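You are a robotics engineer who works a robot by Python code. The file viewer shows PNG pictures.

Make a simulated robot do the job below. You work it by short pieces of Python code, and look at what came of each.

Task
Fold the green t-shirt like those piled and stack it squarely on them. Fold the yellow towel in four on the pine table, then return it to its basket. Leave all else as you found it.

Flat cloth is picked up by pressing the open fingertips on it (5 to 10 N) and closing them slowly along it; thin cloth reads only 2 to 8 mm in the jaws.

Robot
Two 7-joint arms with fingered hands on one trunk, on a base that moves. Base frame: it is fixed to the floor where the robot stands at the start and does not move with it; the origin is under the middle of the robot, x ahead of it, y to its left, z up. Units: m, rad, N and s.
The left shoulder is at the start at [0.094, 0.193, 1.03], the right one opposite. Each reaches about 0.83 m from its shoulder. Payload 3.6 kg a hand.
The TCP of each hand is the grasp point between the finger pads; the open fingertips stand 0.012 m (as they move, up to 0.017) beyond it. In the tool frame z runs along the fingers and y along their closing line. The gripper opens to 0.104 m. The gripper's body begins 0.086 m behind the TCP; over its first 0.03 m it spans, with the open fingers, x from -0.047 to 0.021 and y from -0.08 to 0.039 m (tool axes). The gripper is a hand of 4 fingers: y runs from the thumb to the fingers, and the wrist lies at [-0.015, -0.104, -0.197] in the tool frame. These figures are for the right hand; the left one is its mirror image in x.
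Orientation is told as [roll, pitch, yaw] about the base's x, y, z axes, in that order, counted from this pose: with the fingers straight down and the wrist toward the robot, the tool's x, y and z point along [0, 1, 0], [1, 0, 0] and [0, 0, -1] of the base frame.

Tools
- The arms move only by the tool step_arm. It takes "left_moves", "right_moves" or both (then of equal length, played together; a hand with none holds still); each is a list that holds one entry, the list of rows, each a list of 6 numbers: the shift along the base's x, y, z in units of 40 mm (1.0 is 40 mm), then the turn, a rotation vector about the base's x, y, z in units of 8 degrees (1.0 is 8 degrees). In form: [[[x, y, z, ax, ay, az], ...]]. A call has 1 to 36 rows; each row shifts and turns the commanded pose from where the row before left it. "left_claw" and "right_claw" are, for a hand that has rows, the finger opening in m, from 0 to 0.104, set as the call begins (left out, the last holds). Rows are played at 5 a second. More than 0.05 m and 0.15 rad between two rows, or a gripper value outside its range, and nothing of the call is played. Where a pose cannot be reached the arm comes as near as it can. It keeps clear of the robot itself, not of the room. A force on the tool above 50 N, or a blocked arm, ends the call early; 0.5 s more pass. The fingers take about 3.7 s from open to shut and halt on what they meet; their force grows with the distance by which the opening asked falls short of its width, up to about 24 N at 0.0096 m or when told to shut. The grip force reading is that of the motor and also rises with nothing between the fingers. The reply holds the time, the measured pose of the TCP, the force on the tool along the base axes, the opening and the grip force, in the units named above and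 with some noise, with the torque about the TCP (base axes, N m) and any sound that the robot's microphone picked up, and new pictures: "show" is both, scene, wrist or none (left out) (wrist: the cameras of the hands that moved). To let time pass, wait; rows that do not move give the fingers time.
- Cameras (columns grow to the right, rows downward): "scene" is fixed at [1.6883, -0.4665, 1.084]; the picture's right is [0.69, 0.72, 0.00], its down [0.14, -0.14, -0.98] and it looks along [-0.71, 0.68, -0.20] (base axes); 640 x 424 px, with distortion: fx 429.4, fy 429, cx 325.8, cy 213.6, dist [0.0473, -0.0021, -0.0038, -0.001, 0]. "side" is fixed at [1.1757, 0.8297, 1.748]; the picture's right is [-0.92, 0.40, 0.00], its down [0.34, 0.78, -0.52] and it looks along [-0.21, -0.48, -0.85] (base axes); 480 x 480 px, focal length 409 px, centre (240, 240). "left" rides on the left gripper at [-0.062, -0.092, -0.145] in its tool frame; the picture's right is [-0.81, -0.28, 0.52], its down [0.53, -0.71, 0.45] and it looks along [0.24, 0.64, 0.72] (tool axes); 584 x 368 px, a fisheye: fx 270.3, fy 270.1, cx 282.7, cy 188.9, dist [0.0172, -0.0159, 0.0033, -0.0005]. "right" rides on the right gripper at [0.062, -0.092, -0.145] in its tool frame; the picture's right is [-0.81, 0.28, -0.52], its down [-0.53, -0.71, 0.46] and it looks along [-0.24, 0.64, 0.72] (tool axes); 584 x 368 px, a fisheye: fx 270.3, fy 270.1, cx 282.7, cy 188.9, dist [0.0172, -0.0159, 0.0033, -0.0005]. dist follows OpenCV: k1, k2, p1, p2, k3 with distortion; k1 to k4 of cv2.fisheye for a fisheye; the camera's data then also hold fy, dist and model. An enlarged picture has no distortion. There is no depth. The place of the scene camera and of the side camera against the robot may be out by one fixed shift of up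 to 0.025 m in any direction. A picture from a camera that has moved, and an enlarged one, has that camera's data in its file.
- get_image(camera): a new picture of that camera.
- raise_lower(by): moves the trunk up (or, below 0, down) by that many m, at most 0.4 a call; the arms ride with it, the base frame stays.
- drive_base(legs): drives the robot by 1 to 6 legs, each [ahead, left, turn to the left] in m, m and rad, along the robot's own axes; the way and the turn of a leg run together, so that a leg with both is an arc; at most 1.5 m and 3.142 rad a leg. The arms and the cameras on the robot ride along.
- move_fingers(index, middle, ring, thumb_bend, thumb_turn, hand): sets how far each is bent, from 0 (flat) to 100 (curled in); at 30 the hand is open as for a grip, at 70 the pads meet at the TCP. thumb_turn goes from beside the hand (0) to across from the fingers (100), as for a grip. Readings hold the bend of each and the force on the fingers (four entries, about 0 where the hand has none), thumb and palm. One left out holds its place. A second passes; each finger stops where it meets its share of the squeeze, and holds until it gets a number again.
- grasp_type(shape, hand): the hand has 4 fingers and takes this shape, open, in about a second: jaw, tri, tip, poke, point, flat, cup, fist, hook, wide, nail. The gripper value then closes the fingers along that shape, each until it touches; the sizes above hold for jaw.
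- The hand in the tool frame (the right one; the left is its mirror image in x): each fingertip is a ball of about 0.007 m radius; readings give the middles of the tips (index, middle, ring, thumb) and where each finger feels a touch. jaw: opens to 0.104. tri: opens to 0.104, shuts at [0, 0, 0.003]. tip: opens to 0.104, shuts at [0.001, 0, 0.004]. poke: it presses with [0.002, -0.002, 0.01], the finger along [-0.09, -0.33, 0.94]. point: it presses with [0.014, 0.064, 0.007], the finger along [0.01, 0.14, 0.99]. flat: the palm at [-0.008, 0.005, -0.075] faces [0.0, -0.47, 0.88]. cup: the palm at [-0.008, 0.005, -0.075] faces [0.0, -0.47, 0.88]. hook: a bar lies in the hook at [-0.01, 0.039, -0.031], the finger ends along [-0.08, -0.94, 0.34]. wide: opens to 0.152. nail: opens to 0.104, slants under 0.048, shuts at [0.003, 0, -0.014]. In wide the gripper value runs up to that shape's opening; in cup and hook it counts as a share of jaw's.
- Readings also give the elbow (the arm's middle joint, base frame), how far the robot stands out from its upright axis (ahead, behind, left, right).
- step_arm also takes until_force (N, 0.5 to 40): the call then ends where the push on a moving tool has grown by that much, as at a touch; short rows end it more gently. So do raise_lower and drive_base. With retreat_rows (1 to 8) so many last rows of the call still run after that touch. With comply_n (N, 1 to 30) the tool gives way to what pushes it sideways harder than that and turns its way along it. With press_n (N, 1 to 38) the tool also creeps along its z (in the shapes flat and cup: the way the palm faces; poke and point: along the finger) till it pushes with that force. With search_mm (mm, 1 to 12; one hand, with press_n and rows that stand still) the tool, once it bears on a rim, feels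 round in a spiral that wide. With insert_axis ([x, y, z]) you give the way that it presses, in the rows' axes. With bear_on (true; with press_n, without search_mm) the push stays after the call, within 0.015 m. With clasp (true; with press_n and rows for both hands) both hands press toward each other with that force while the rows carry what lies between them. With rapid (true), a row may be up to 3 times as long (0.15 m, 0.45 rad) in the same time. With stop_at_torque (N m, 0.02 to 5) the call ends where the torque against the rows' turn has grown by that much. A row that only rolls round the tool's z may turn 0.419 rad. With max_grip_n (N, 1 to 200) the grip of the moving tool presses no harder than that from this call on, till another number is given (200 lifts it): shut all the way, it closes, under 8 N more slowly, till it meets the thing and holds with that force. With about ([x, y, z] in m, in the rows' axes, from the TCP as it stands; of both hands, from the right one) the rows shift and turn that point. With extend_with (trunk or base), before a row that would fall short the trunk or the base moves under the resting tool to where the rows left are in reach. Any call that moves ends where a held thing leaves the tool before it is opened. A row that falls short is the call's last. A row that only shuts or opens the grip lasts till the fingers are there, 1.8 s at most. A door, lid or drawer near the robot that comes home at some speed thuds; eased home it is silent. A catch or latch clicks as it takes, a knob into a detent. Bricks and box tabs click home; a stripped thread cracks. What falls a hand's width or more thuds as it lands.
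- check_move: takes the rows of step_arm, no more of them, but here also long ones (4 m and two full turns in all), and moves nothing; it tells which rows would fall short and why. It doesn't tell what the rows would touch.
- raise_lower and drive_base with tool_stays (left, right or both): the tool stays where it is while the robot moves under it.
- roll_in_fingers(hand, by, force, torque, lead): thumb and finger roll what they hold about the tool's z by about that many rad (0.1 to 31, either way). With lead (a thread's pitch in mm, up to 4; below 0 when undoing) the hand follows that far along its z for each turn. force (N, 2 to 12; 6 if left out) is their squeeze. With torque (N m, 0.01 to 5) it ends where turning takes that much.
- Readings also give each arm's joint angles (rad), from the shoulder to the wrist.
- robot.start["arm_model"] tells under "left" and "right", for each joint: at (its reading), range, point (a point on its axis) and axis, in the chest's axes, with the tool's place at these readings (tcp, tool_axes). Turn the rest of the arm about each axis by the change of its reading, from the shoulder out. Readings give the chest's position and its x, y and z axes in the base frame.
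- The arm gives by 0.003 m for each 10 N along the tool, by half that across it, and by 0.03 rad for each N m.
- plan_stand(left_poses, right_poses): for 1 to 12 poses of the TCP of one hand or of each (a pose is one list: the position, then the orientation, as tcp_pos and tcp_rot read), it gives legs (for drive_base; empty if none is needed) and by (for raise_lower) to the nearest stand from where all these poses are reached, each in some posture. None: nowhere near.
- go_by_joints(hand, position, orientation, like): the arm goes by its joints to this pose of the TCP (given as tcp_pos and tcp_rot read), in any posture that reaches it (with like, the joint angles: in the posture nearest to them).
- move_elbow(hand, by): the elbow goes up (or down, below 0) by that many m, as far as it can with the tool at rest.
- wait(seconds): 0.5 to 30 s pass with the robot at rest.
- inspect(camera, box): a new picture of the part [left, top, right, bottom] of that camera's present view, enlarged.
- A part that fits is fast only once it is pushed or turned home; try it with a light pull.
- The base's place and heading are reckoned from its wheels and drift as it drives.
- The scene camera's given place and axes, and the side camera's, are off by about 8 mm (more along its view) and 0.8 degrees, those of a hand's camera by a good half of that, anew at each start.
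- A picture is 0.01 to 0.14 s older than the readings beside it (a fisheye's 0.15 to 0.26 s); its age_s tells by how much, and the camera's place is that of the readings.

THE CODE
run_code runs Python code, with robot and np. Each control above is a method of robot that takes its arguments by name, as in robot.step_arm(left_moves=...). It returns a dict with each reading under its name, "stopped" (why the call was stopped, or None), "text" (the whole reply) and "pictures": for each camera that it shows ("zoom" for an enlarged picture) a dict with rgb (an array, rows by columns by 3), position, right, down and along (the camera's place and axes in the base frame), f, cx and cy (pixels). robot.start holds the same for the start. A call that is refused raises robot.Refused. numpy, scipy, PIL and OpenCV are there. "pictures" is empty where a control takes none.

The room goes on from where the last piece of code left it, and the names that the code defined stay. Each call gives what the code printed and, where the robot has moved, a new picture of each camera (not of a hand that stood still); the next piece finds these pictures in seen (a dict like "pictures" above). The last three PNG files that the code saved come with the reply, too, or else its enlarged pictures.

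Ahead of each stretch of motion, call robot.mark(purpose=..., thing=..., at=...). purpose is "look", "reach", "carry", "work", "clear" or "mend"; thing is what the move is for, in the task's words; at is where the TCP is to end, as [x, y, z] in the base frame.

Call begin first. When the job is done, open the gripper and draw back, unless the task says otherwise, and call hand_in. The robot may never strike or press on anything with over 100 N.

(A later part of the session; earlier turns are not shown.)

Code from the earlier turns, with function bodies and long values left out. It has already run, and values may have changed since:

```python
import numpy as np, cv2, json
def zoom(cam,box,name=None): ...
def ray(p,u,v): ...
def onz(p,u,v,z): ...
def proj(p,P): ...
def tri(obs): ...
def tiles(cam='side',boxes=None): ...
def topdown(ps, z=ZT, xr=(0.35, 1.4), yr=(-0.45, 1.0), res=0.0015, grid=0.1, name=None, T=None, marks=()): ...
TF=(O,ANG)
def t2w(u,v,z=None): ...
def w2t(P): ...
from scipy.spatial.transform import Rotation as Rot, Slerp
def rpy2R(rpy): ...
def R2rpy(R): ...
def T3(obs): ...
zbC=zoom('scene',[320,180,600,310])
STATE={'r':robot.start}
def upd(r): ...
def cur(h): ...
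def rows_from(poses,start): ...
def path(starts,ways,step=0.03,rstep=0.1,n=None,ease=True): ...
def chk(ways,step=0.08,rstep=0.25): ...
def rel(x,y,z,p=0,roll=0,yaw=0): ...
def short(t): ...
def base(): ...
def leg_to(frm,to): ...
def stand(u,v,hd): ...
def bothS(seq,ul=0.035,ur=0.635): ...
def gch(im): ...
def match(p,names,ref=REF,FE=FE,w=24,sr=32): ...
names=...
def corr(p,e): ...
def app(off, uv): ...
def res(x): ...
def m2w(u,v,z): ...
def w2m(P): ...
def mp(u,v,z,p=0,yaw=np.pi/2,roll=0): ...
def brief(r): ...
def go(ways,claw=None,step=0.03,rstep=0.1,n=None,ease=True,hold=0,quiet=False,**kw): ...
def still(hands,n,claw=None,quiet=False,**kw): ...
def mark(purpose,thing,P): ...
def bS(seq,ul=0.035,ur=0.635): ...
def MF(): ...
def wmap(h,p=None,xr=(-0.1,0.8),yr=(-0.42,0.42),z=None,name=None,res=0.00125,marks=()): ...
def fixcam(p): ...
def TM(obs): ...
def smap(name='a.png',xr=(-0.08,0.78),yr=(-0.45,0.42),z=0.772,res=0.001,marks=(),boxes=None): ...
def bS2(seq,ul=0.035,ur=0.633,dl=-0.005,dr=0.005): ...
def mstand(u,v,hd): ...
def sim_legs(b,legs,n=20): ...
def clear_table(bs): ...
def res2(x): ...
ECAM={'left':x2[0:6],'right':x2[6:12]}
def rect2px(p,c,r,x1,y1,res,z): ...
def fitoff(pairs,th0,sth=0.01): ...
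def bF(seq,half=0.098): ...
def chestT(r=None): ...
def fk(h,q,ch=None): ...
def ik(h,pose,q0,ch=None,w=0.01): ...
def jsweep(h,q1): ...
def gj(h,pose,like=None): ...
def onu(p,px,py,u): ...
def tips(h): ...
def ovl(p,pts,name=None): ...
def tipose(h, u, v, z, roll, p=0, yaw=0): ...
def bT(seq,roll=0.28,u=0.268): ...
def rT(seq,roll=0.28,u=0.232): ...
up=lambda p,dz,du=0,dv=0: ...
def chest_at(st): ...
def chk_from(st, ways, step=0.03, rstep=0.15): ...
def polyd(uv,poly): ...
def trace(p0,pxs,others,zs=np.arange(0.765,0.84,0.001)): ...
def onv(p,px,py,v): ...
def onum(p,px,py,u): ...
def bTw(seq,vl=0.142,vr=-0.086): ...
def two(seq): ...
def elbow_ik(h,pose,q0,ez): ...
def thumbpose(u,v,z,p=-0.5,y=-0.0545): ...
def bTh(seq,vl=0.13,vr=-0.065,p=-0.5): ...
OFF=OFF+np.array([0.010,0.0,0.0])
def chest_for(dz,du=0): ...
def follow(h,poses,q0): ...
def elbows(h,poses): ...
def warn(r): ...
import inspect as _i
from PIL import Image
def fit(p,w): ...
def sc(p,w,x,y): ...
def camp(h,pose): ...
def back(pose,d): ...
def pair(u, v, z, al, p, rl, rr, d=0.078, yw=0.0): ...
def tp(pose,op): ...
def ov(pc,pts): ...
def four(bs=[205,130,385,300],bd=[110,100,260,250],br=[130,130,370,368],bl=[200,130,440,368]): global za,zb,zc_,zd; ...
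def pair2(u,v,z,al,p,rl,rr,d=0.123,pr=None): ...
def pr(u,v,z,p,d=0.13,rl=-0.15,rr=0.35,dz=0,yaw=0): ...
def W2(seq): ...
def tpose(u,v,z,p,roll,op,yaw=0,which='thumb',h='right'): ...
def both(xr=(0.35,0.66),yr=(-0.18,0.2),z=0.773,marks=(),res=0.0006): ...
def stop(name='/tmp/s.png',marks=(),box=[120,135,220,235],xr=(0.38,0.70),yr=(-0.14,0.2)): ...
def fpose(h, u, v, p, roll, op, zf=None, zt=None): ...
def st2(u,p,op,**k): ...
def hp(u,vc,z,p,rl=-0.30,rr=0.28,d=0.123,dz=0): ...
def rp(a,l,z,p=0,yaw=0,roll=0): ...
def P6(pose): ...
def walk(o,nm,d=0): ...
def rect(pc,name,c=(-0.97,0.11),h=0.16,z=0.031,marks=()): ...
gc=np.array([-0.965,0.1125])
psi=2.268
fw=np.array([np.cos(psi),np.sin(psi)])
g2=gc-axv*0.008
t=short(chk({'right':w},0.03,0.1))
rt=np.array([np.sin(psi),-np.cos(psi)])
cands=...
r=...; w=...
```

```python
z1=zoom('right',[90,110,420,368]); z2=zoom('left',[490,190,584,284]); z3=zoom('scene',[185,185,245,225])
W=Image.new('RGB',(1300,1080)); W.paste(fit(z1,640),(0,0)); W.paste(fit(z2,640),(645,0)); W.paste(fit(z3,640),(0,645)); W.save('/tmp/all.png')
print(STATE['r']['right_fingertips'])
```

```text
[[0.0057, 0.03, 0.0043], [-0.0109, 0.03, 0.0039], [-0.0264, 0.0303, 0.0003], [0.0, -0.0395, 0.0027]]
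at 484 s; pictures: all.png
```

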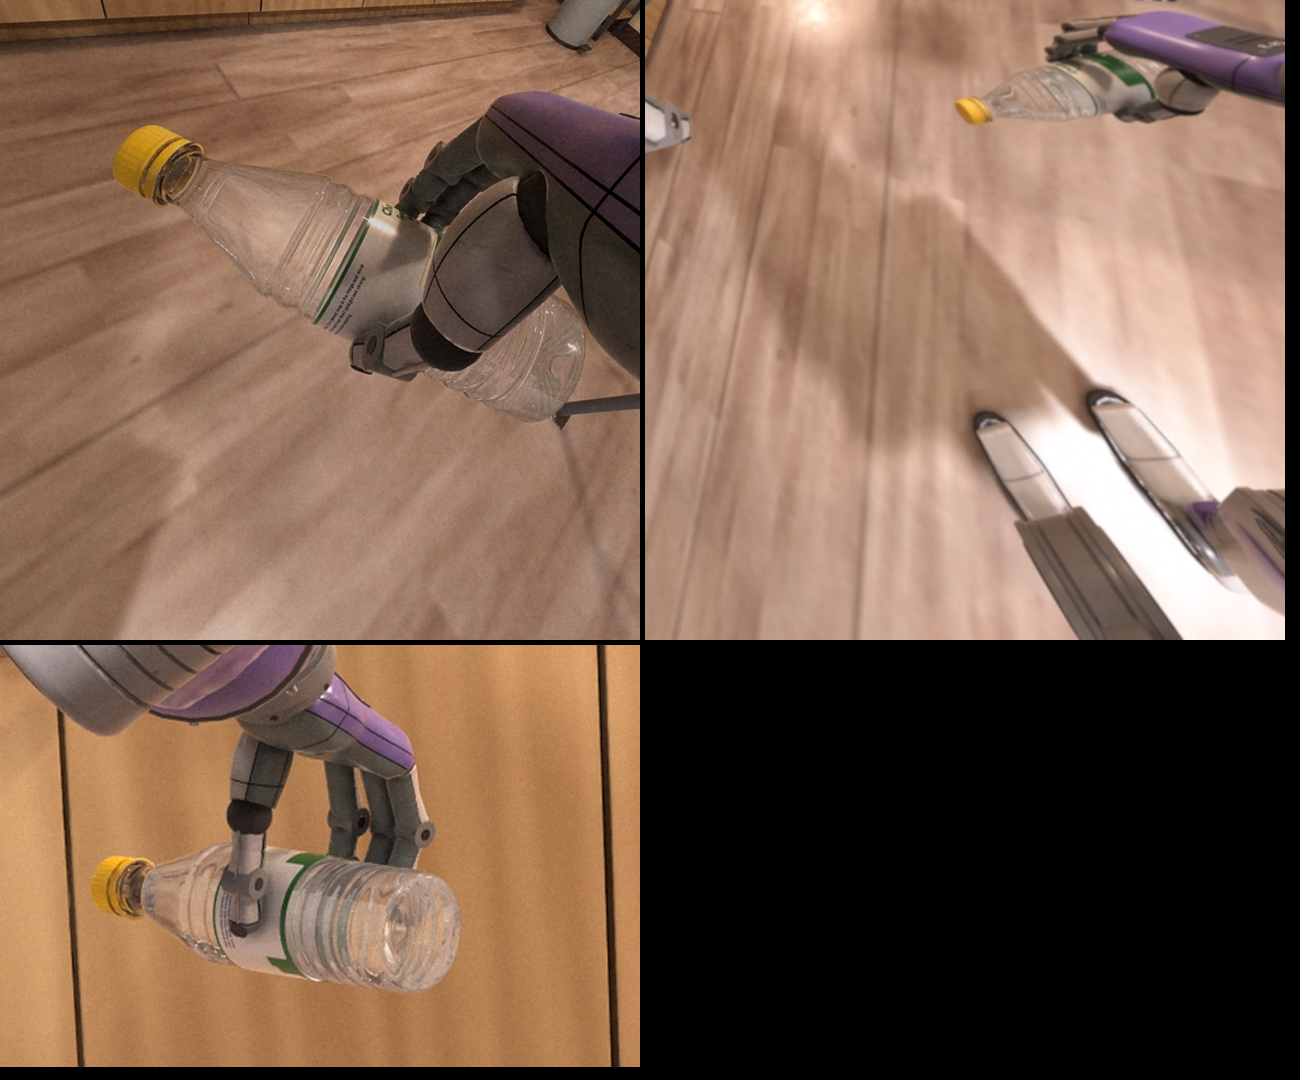

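```python
w=[rp(0.50,-0.18,0.78,0,-0.35,0.85),rp(0.43,-0.12,0.93,0,-0.7,np.pi/2)]
t=short(chk({'right':w},0.03,0.1)); print(t, elbows('right',w)[-1].round(2))
s4=mstand(-0.49,0.16,np.pi/2); leg=leg_to(base(),s4); print(leg)
for q in sim_legs(base(),[leg],6):
    m=w2m([q[0],q[1],0]); hd=q[2]-TF[1]-OFF[2]; c,s=np.cos(hd),np.sin(hd)
    f=lambda a,l:(m[:2]+[c*a-s*l,s*a+c*l]).round(2)
    print(m[:2].round(2),round(hd,2),'knees',f(0.2,-0.16),f(0.2,0.16),'rear',f(-0.28,0),'Relbow',f(0.05,-0.36),'bottle',f(0.43,-0.12))
if t.startswith('every'):
    mark('mend','water bottle',m2w(-0.376,0.705,0.85))
    r=go({'right':w},step=0.025,rstep=0.09); print(r['right_fingertips'],r['right_joint angles'],r['stands out'],w2m(r['right_elbow']))
```

```text
right hand would fall short: row 14, 15 (row 14: joint 4 at its end (1 is at the shoulder); short by 0.013 m and 0.052 rad; the last pose is in reach with the trunk moved [-0.65 -0.12  0.81]
[0.25591112818356054, -0.5050598301471932, -0.7167822842536615]
[-0.82 -0.16] 2.17 knees [-0.8  0.1] [-1.07 -0.08] rear [-0.66 -0.39] Relbow [-0.55  0.08] bottle [-0.96  0.26]
[-0.77 -0.08] 2.05 knees [-0.72  0.17] [-1.01  0.02] rear [-0.64 -0.33] Relbow [-0.47  0.13] bottle [-0.86  0.36]
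[-0.71 -0.01] 1.93 knees [-0.63  0.24] [-0.93  0.12] rear [-0.61 -0.27] Relbow [-0.39  0.16] bottle [-0.75  0.44]
[-0.65  0.06] 1.81 knees [-0.54  0.29] [-0.85  0.21] rear [-0.58 -0.22] Relbow [-0.31  0.19] bottle [-0.63  0.5 ]
[-0.57  0.11] 1.69 knees [-0.44  0.33] [-0.75  0.29] rear [-0.54 -0.16] Relbow [-0.22  0.21] bottle [-0.5   0.55]
[-0.49  0.16] 1.57 knees [-0.33  0.36] [-0.65  0.36] rear [-0.49 -0.12] Relbow [-0.13  0.21] bottle [-0.37  0.59]
at 484 s; pictures: scene, side
```

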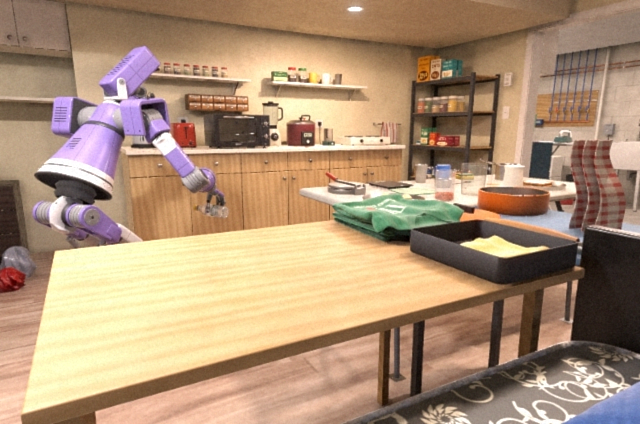

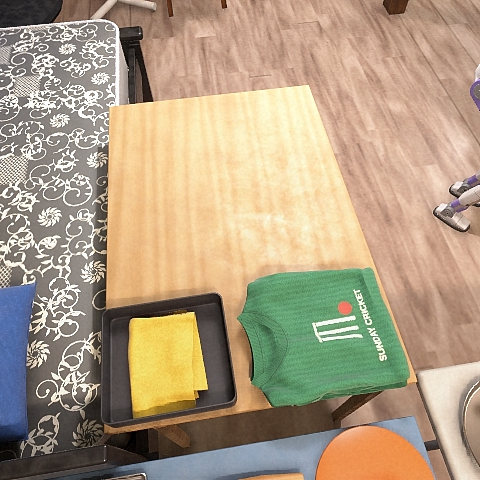

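```python
BU,BV=-0.376,0.705
for (su,sv) in [(-0.40,0.17),(-0.36,0.17),(-0.38,0.22),(-0.33,0.2)]:
    st=mstand(su,sv,np.pi/2)
    # right
    hdg=np.pi/2
    def sp(a,l,z,p=0,yaw=0,roll=0): return mp(su-l,sv+a,z,p,hdg+yaw,roll)
    a,l=BV-sv,su-BU
    w=[sp(0.52,-0.18,0.78,0,-0.35,0.85),sp(0.50,-0.12,0.92,0,-0.75,np.pi/2),sp(a,l,0.89,0,-0.65,np.pi/2),sp(a,l,0.85,0,-0.65,np.pi/2)]
    print((su,sv),'R:',chk_from(st,{'right':w},0.05,0.2)[:200])
    for y0,y1 in [(1.2,-1.95),(0.9,-2.25),(1.57,-1.57)]:
        w=[sp(a,l,1.03,0,y0/2),sp(a,l,1.03,0,y0),sp(a,l,0.965,0,y0)]+[sp(a,l,0.965,0,y) for y in np.linspace(y0,y1,5)[1:]]+[sp(a,l,1.03,0,y1)]
        print('    L',y0,y1,chk_from(st,{'left':w},0.06,0.25)[:170])
```

```text
(-0.4, 0.17) R: every row is in reach
    L 1.2 -1.95 every row is in reach
    L 0.9 -2.25 every row is in reach
    L 1.57 -1.57 every row is in reach
(-0.36, 0.17) R: every row is in reach
    L 1.2 -1.95 every row is in reach
    L 0.9 -2.25 every row is in reach
    L 1.57 -1.57 every row is in reach
(-0.38, 0.22) R: every row is in reach
    L 1.2 -1.95 every row is in reach
    L 0.9 -2.25 every row is in reach
    L 1.57 -1.57 every row is in reach
(-0.33, 0.2) R: every row is in reach
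    L 1.2 -1.95 every row is in reach
    L 0.9 -2.25 every row is in reach
    L 1.57 -1.57 every row is in reach
at 484 s; pictures: scene, side
```

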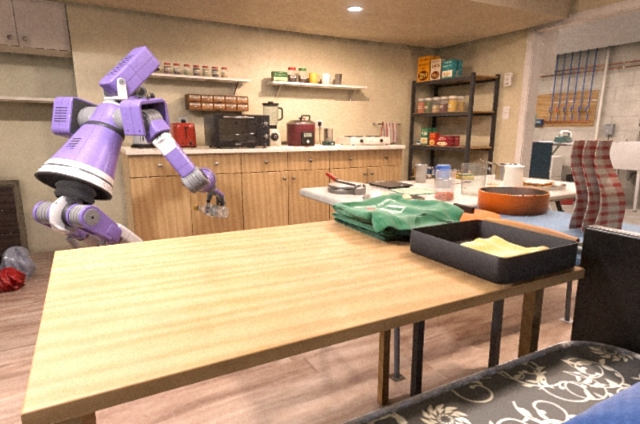

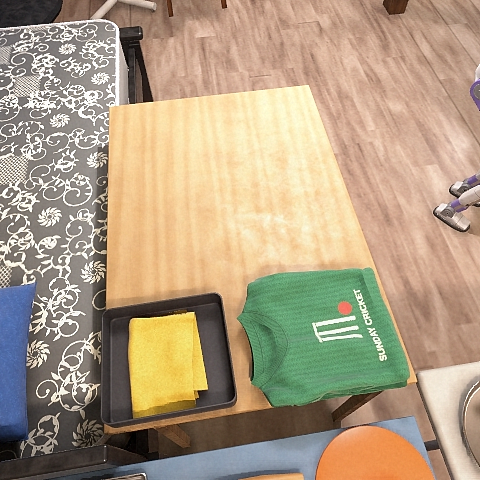

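```python
su,sv=-0.475,0.165
w=[rp(0.52,-0.18,0.78,0,-0.35,0.85),rp(0.515,-0.11,0.93,0,-0.72,np.pi/2)]
t=short(chk({'right':w},0.03,0.1)); print(t)
sm=mstand(-0.56,0.02,1.68); s4=mstand(su,sv,np.pi/2); legs=[leg_to(base(),sm),leg_to(sm,s4)]
for q in sim_legs(base(),legs,4):
    m=w2m([q[0],q[1],0]); hd=q[2]-TF[1]-OFF[2]; c,s=np.cos(hd),np.sin(hd)
    f=lambda a,l:(m[:2]+[c*a-s*l,s*a+c*l]).round(2)
    print(m[:2].round(2),round(hd,2),'bottle',f(0.515,-0.11))
if t.startswith('every'):
    mark('mend','water bottle',m2w(BU,BV,0.85))
    r=go({'right':w},step=0.025,rstep=0.09); print(r['right_fingertips'],r['right_joint angles'],r['stands out'])
    b=base(); d=np.array(r['right_elbow'][:2])-b[:2]; print('elbow',np.cos(b[2])*d[0]+np.sin(b[2])*d[1],-np.sin(b[2])*d[0]+np.cos(b[2])*d[1],r['right_elbow'][2])
```

```text
every row is in reach
[-0.8  -0.16] 2.14 bottle [-0.99  0.33]
[-0.73 -0.09] 1.98 bottle [-0.84  0.43]
[-0.65 -0.03] 1.83 bottle [-0.68  0.5 ]
[-0.56  0.02] 1.68 bottle [-0.51  0.54]
[-0.54  0.06] 1.65 bottle [-0.47  0.58]
[-0.52  0.09] 1.63 bottle [-0.44  0.61]
[-0.5   0.13] 1.6 bottle [-0.4   0.65]
[-0.47  0.17] 1.57 bottle [-0.36  0.68]
t 487.8 stopped None chest [-0.3636, 0.2253, 1.0993]
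left M [-1.3669  0.0773  1.059 ] rot [-0.052, 0.002, 2.014] F [0.0, -0.2, 0.1] w 0.0688 g 0.0 ff [0.0, 0.0, 0.0, 0.1, 0.1, 0.1]
right M [-1.1153  0.2123  0.9313] rot [1.574, 0.004, 1.292] F [-0.8, 3.0, -4.8] w 0.05 g 24.5 ff [13.6, 6.4, 2.8, 0.0, 22.8, 0.0]
[[0.0047, 0.0295, 0.0042], [-0.0109, 0.03, 0.0039], [-0.0293, 0.0307, -0.0003], [-0.0008, -0.0411, 0.0029]] [0.393, 0.131, -0.077, 2.37, 0.18, -0.595, 1.539] [0.65, 0.28, 0.43, 0.28]
elbow 0.05477833926672569 -0.2295673834567522 0.779
at 488 s; pictures: scene, right, side
```

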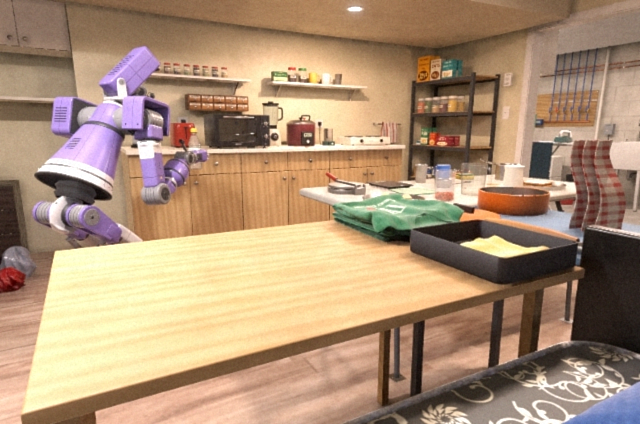

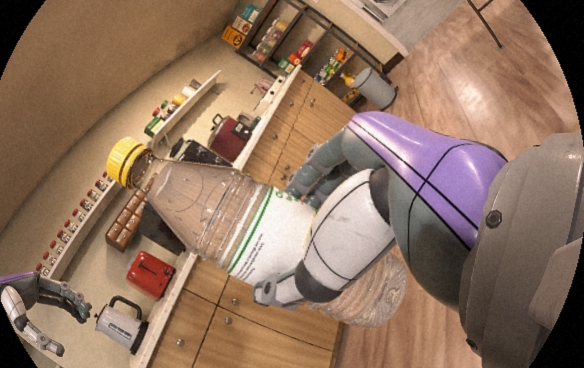

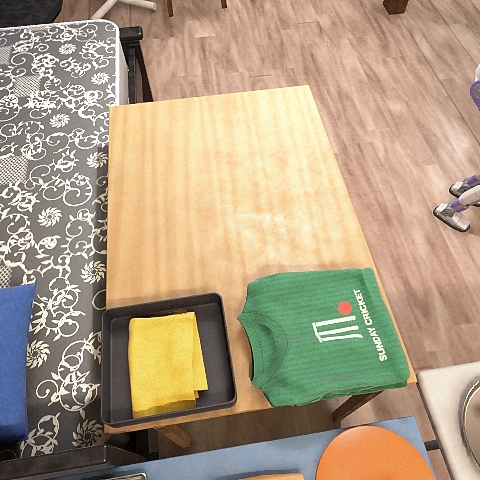

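```python
su,sv=-0.45,0.16
s4=mstand(su,sv,np.pi/2); legs=[leg_to(base(),sm),leg_to(sm,s4)]
r=upd(robot.drive_base(legs=legs)); brief(r); print(w2m(list(base()[:2])+[0]),base()[2]-TF[1]-OFF[2])
z1=zoom('scene',[300,110,420,210]); z2=zoom('left',[340,40,560,260]); z3=zoom('right',[90,110,420,368])
W=Image.new('RGB',(1300,1290)); W.paste(fit(z1,900),(0,0)); W.paste(fit(z2,640),(0,640)); W.paste(fit(z3,640),(645,640)); W.save('/tmp/all.png')
```

```text
t 493.5 stopped None chest [0.1914, 0.5126, 1.0993]
left M [-0.6242  0.7333  1.0591] rot [-0.052, 0.002, 1.302] F [-0.2, -0.1, 0.1] w 0.0688 g 0.0 ff [0.1, 0.0, 0.0, 0.0, 0.0, 0.0]
right M [-0.3456  0.6713  0.9311] rot [1.572, 0.003, 0.581] F [1.2, 2.6, -5.3] w 0.05 g 23.6 ff [13.6, 6.2, 3.3, 0.1, 22.8, 0.0]
[-0.4545154  0.1550833  0.       ] 1.5795786110485581
at 493 s; pictures: scene, right, left, side, all.png
```

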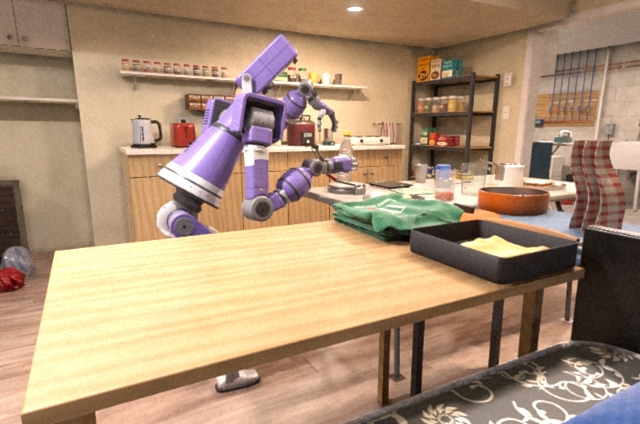

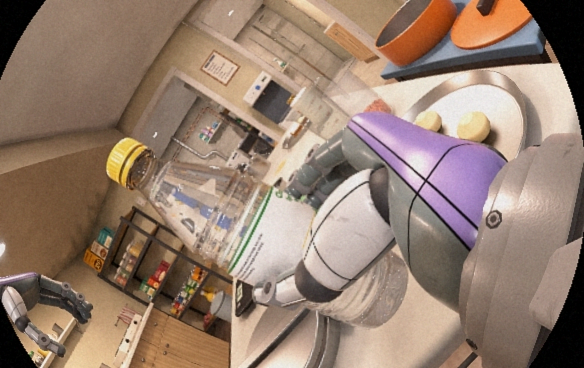

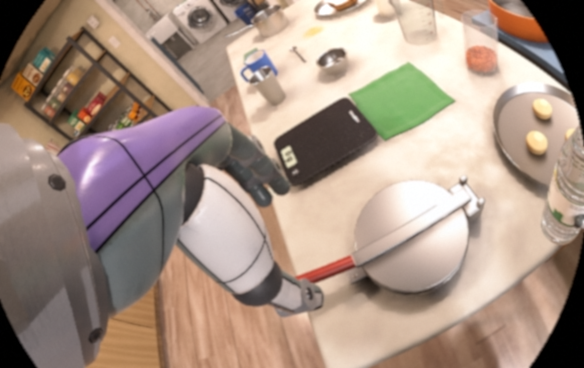

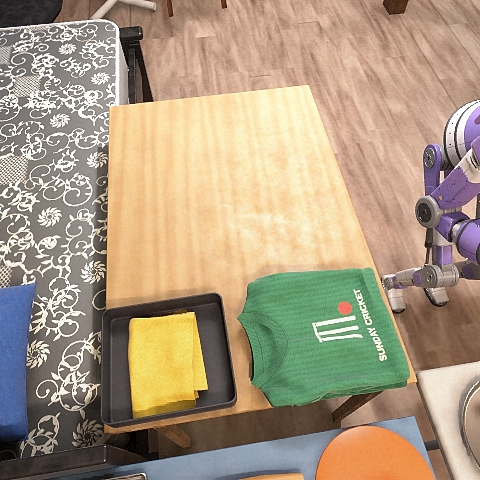

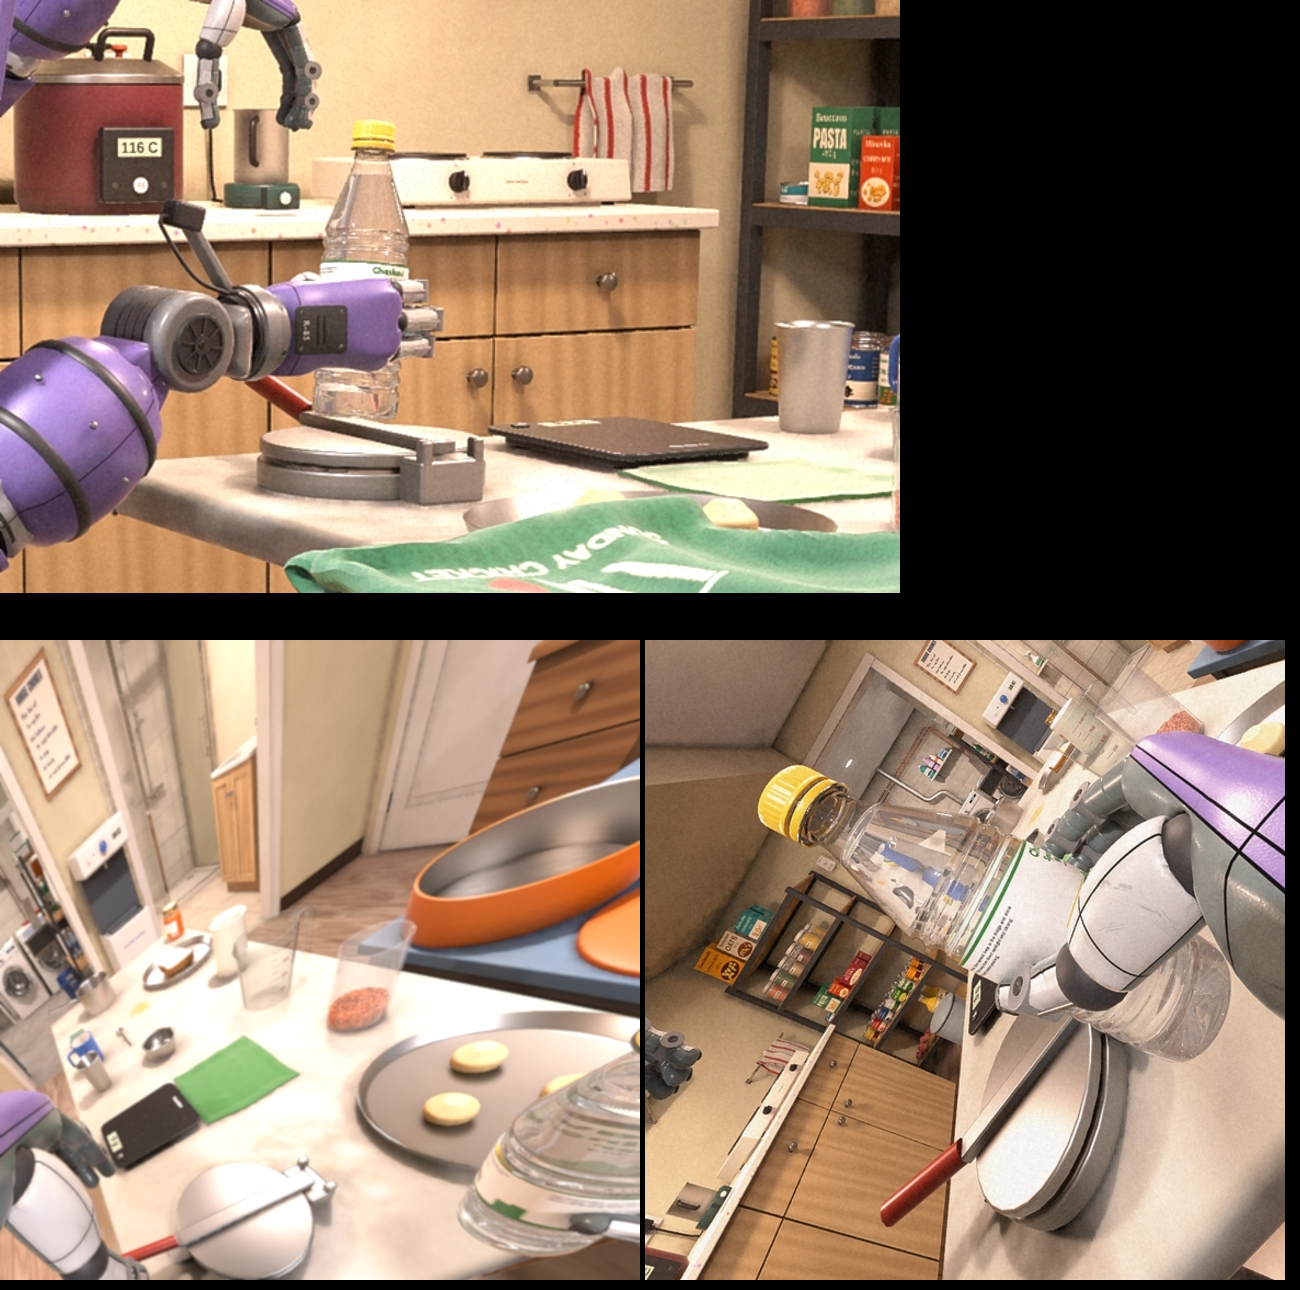

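```python
z4=zoom('left',[440,160,510,230]); z5=zoom('left',[530,120,584,260]); z6=zoom('scene',[325,165,395,211])
W=Image.new('RGB',(1300,1290)); W.paste(fit(z4,640),(0,0)); W.paste(fit(z5,640),(645,0)); W.paste(fit(z6,900),(0,645)); W.save('/tmp/all.png')
print(zbC['f'],zbC['cx'],zbC['cy'],zbC['rgb'].shape)
```

```text
997.0 13.3 138.1 (422, 640, 3)
at 493 s; pictures: all.png
```

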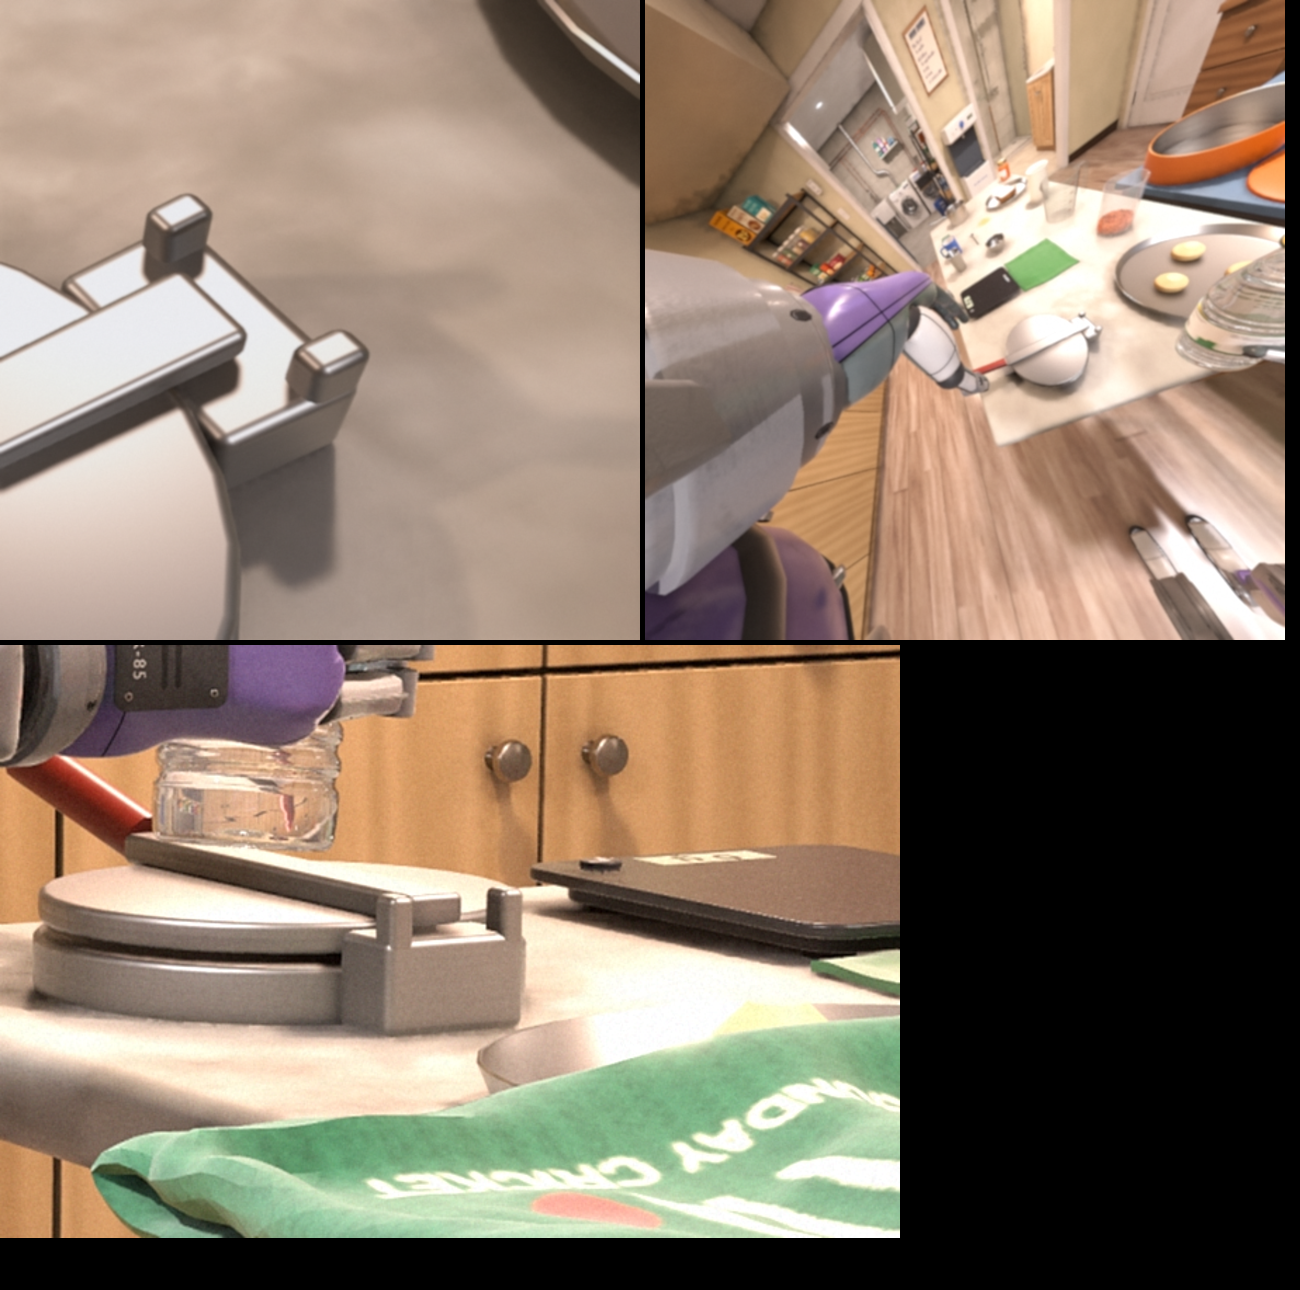

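```python
Z4=corr(z4,ECAM['left']); Z6=fixcam(z6); ZC=fixcam(zbC); Z1=fixcam(z1); Z3=corr(z3,ECAM['right'])
print('hinge foot',TM([(Z4,*sc(z4,640,331,443)),(Z6,*sc(z6,900,388,388))]))
print('post top',TM([(Z4,*sc(z4,640,332,349)),(Z6,*sc(z6,900,395,252))]))
for zt in (0.75,0.755,0.76):
    hL=w2m(onz(Z4,*sc(z4,640,331,443),zt)); hS=w2m(onz(Z6,*sc(z6,900,388,388),zt)); hC=w2m(onz(ZC,83.7,95.3,zt)); bC=w2m(onz(ZC,63.7,102.1,zt))
    print(zt,'hinge left',hL.round(3),'scene',hS.round(3),'ref',hC.round(3),'bottle ref',bC.round(3),'-> now',(hL+bC-hS).round(3),(hL+bC-hC).round(3))
# cap and base in hand
P,R=cur('right')
for nm,o in (('cap',[(Z1,*sc(z1,900,375,123)),(Z3,*sc(z3,640,128,152))]),('base',[(Z6,*sc(z6,900,243,197)),(Z3,*sc(z3,640,540,375))])):
    X,e=tri(o); print(nm,w2m(X).round(3),(R.T@(X-P)).round(4),e)
print('scene check of TCP',proj(Z1,P)[0]*900/640, 'left TCP',proj(Z1,cur('left')[0])[0]*900/640)
```

```text
hinge foot (array([-0.4024,  0.7634,  0.759 ]), [0.0003, 0.0003])
post top (array([-0.4059,  0.7686,  0.8085]), [0.0011, 0.0011])
0.75 hinge left [-0.399  0.766  0.75 ] scene [-0.449  0.793  0.75 ] ref [-0.445  0.796  0.75 ] bottle ref [-0.393  0.716  0.75 ] -> now [-0.343  0.689  0.75 ] [-0.346  0.685  0.75 ]
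0.755 hinge left [-0.401  0.765  0.755] scene [-0.423  0.776  0.755] ref [-0.419  0.78   0.755] bottle ref [-0.368  0.7    0.755] -> now [-0.346  0.689  0.755] [-0.349  0.685  0.755]
0.76 hinge left [-0.403  0.763  0.76 ] scene [-0.396  0.759  0.76 ] ref [-0.393  0.763  0.76 ] bottle ref [-0.342  0.684  0.76 ] -> now [-0.348  0.688  0.76 ] [-0.352  0.685  0.76 ]
cap [-0.366  0.693  1.057] [0.1257 0.0028 0.0296] [0.0024, 0.0024]
base [-0.347  0.662  0.838] [-0.0934 -0.0078 -0.0053] [0.0057, 0.0057]
scene check of TCP [360.90787686 294.29549126] left TCP [250.21167253 114.24933241]
at 493 s; pictures: none, as the robot has not moved
```

```python
BU,BV,BZ=-0.349,0.687,0.759
capT=np.array([0.1257,0.002,0.0296]); baseT=np.array([-0.0934,-0.0078,-0.0053])
aT=(capT-baseT)/np.linalg.norm(capT-baseT)
R0=mp(0,0,0,0,np.pi/2-0.6,np.pi/2)[1]; aw=R0@aT
Q=Rot.from_rotvec(np.cross(aw,[0,0,1])/np.linalg.norm(np.cross(aw,[0,0,1]))*np.arccos(aw[2])).as_matrix(); RP=Q@R0
def bpose(z): return (m2w(BU,BV,z)-RP@baseT,RP)
w=[bpose(BZ+0.05),bpose(BZ+0.018)]
t=short(chk({'right':w+[bpose(BZ-0.005),back(bpose(BZ+0.005),0.11)]},0.02,0.1)); print(t, elbows('right',w)[-1].round(2))
if t.startswith('every'):
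    mark('mend','water bottle',bpose(BZ)[0])
    r=go({'right':w},step=0.012,rstep=0.05,hold=1); print(r['stands out'])
    z1=zoom('scene',[310,135,400,205]); z3=zoom('right',[90,110,420,368]); z2=zoom('left',[470,130,584,280])
    W=Image.new('RGB',(1300,1290)); W.paste(fit(z1,900),(0,0)); W.paste(fit(z2,640),(0,640)); W.paste(fit(z3,640),(645,640)); W.save('/tmp/all.png')
```

```text
every row is in reach [-0.16  0.22  0.8 ]
t 501.8 stopped None chest [0.1915, 0.5125, 1.0996]
left M [-0.6241  0.7333  1.0592] rot [-0.052, 0.002, 1.302] F [-0.3, -0.2, 0.4] w 0.0688 g 0.1 ff [0.0, 0.1, 0.0, 0.0, 0.0, 0.1]
right M [-0.3386  0.6846  0.8697] rot [0.152, 0.07, 0.003] F [0.6, 0.9, -5.2] w 0.0496 g 23.9 ff [13.8, 6.8, 3.3, 0.0, 23.7, 0.1]
[0.65, 0.28, 0.43, 0.38]
at 502 s; pictures: scene, right, side, all.png
```

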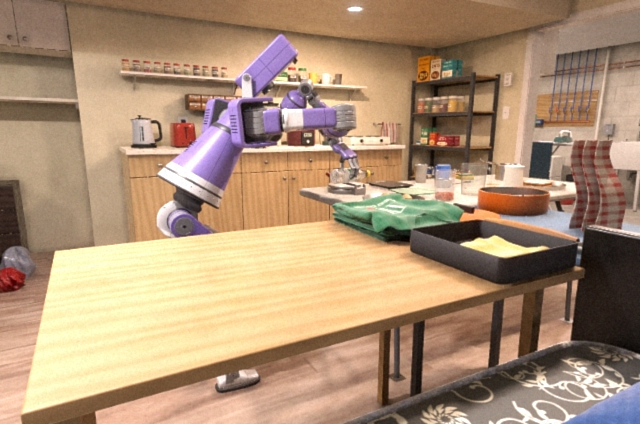

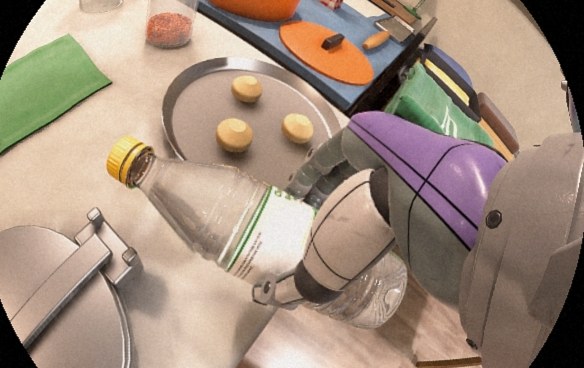

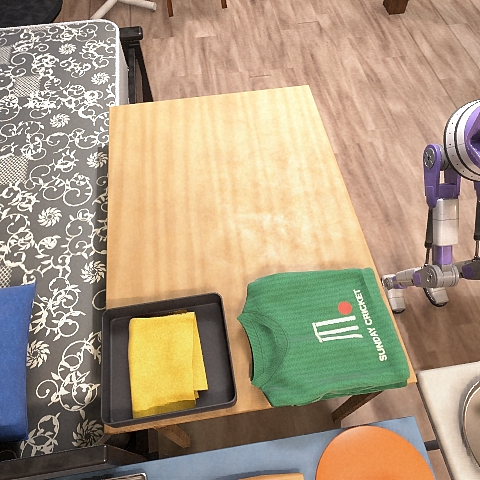

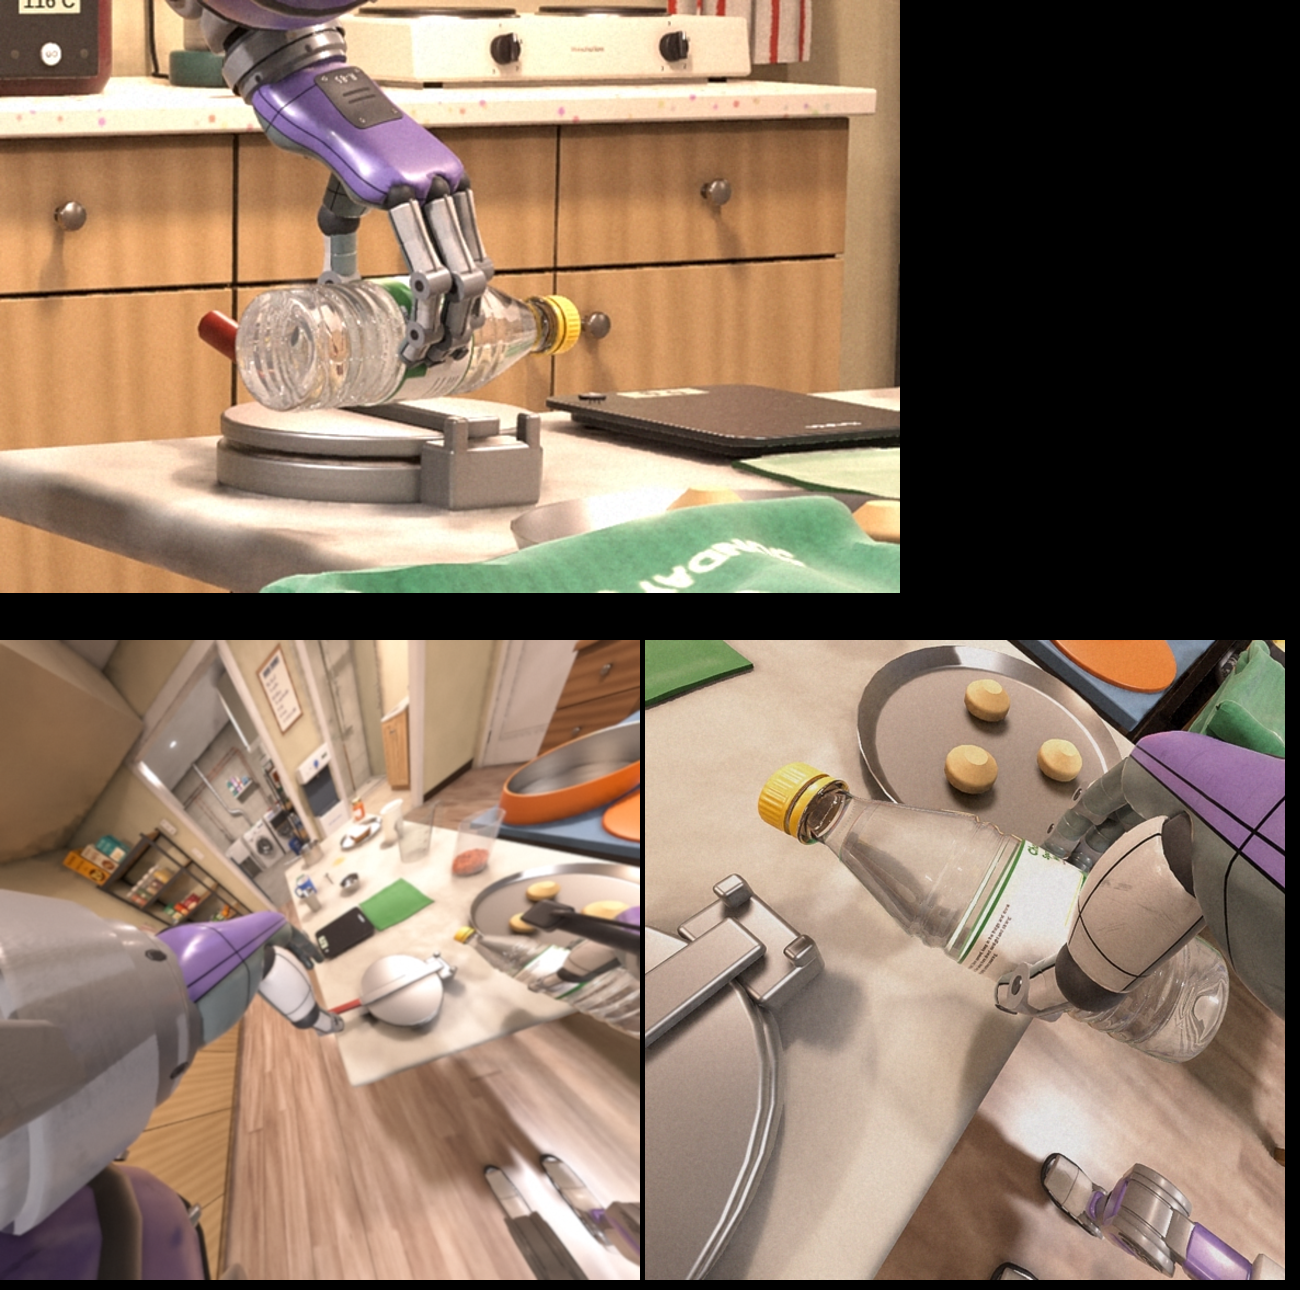

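```python
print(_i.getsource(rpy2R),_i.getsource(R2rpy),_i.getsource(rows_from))
RUP=R0.copy()
R0=np.array([[0.,1,0],[1,0,0],[0,0,-1]])
import types,builtins
used=set()
for fn in (mp,go,still,chk,cur,path,rows_from,rpy2R,R2rpy,m2w,w2m,t2w,w2t,app,fixcam,corr,tri,ray,onz,proj,fk,ik,elbows,tips,brief,mstand,leg_to,gj,MF,topdown,wmap,chestT):
    def names(co):
        s=set(co.co_names)
        for k in co.co_consts:
            if isinstance(k,types.CodeType): s|=names(k)
        return s
    used|={n for n in names(fn.__code__) if n in globals() and not callable(globals()[n]) and not isinstance(globals()[n],types.ModuleType)}
print({n:type(globals()[n]).__name__ for n in used})
P_,R_=cur('right'); Pf,Rf,_=fk('right',np.array(STATE['r']['right_joint angles'])); print(np.abs(R_-Rf).max(), (R_@aT).round(2), STATE['r']['right_joint angles'])
```

```text
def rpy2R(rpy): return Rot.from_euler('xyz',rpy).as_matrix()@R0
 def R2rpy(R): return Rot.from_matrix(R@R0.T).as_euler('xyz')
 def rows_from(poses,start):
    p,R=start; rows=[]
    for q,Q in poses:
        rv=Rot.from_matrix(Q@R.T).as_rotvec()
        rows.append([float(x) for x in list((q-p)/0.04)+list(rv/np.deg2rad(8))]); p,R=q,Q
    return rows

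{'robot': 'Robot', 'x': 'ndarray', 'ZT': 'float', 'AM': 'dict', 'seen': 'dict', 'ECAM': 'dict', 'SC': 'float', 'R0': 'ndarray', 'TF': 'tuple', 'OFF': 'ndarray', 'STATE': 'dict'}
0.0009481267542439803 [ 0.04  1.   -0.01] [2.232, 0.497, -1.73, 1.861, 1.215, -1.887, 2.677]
at 502 s; pictures: none, as the robot has not moved
```

```python
Pc,Rc=cur('right'); print((RP@aT).round(3), R2rpy(RP).round(2))
mid=(bpose(BZ+0.06)[0],Slerp([0,1],Rot.from_matrix([Rc,RP]))([0.35]).as_matrix()[0])
w=[mid,bpose(BZ+0.05)]
t=short(chk({'right':w+[bpose(BZ-0.005),back(bpose(BZ+0.005),0.11)]},0.02,0.1)); print(t); print(elbows('right',w+[bpose(BZ)]).round(2)[::3])
if t.startswith('every'):
    mark('mend','water bottle',bpose(BZ)[0])
    r=go({'right':w+[bpose(BZ+0.02)]},step=0.012,rstep=0.09,hold=1); print(r['stands out'],w2m(r['right_elbow']),r['right_joint angles'])
    z1=zoom('scene',[310,135,400,205]); z3=zoom('right',[90,110,420,368]); z2=zoom('left',[470,130,584,280])
    W=Image.new('RGB',(1300,1290)); W.paste(fit(z1,900),(0,0)); W.paste(fit(z2,640),(0,640)); W.paste(fit(z3,640),(645,640)); W.save('/tmp/all.png')
```

```text
[ 0. -0.  1.] [ 1.73 -0.04  0.7 ]
every row is in reach
[[-0.13  0.52  1.11]
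 [-0.08  0.5   1.11]
 [-0.05  0.47  1.09]
 [-0.02  0.43  1.05]
 [-0.    0.37  0.97]
 [-0.05  0.28  0.87]
 [-0.17  0.21  0.79]]
t 507.0 stopped None chest [0.1915, 0.5127, 1.0992]
left M [-0.6241  0.7335  1.0592] rot [-0.052, 0.002, 1.302] F [-0.2, -0.1, 0.3] w 0.0688 g 0.1 ff [0.1, 0.1, 0.1, 0.1, 0.0, 0.0]
right M [-0.339   0.6843  0.8727] rot [1.73, -0.045, 0.691] F [1.6, 2.6, -5.2] w 0.0496 g 24.2 ff [12.8, 6.5, 2.9, 0.1, 22.3, 0.0]
[0.65, 0.28, 0.43, 0.38] [-0.14230339  0.22278304  0.8       ] [0.405, 0.421, -0.225, 2.035, -0.96, -0.07, 2.944]
at 507 s; pictures: scene, right, side, all.png
```

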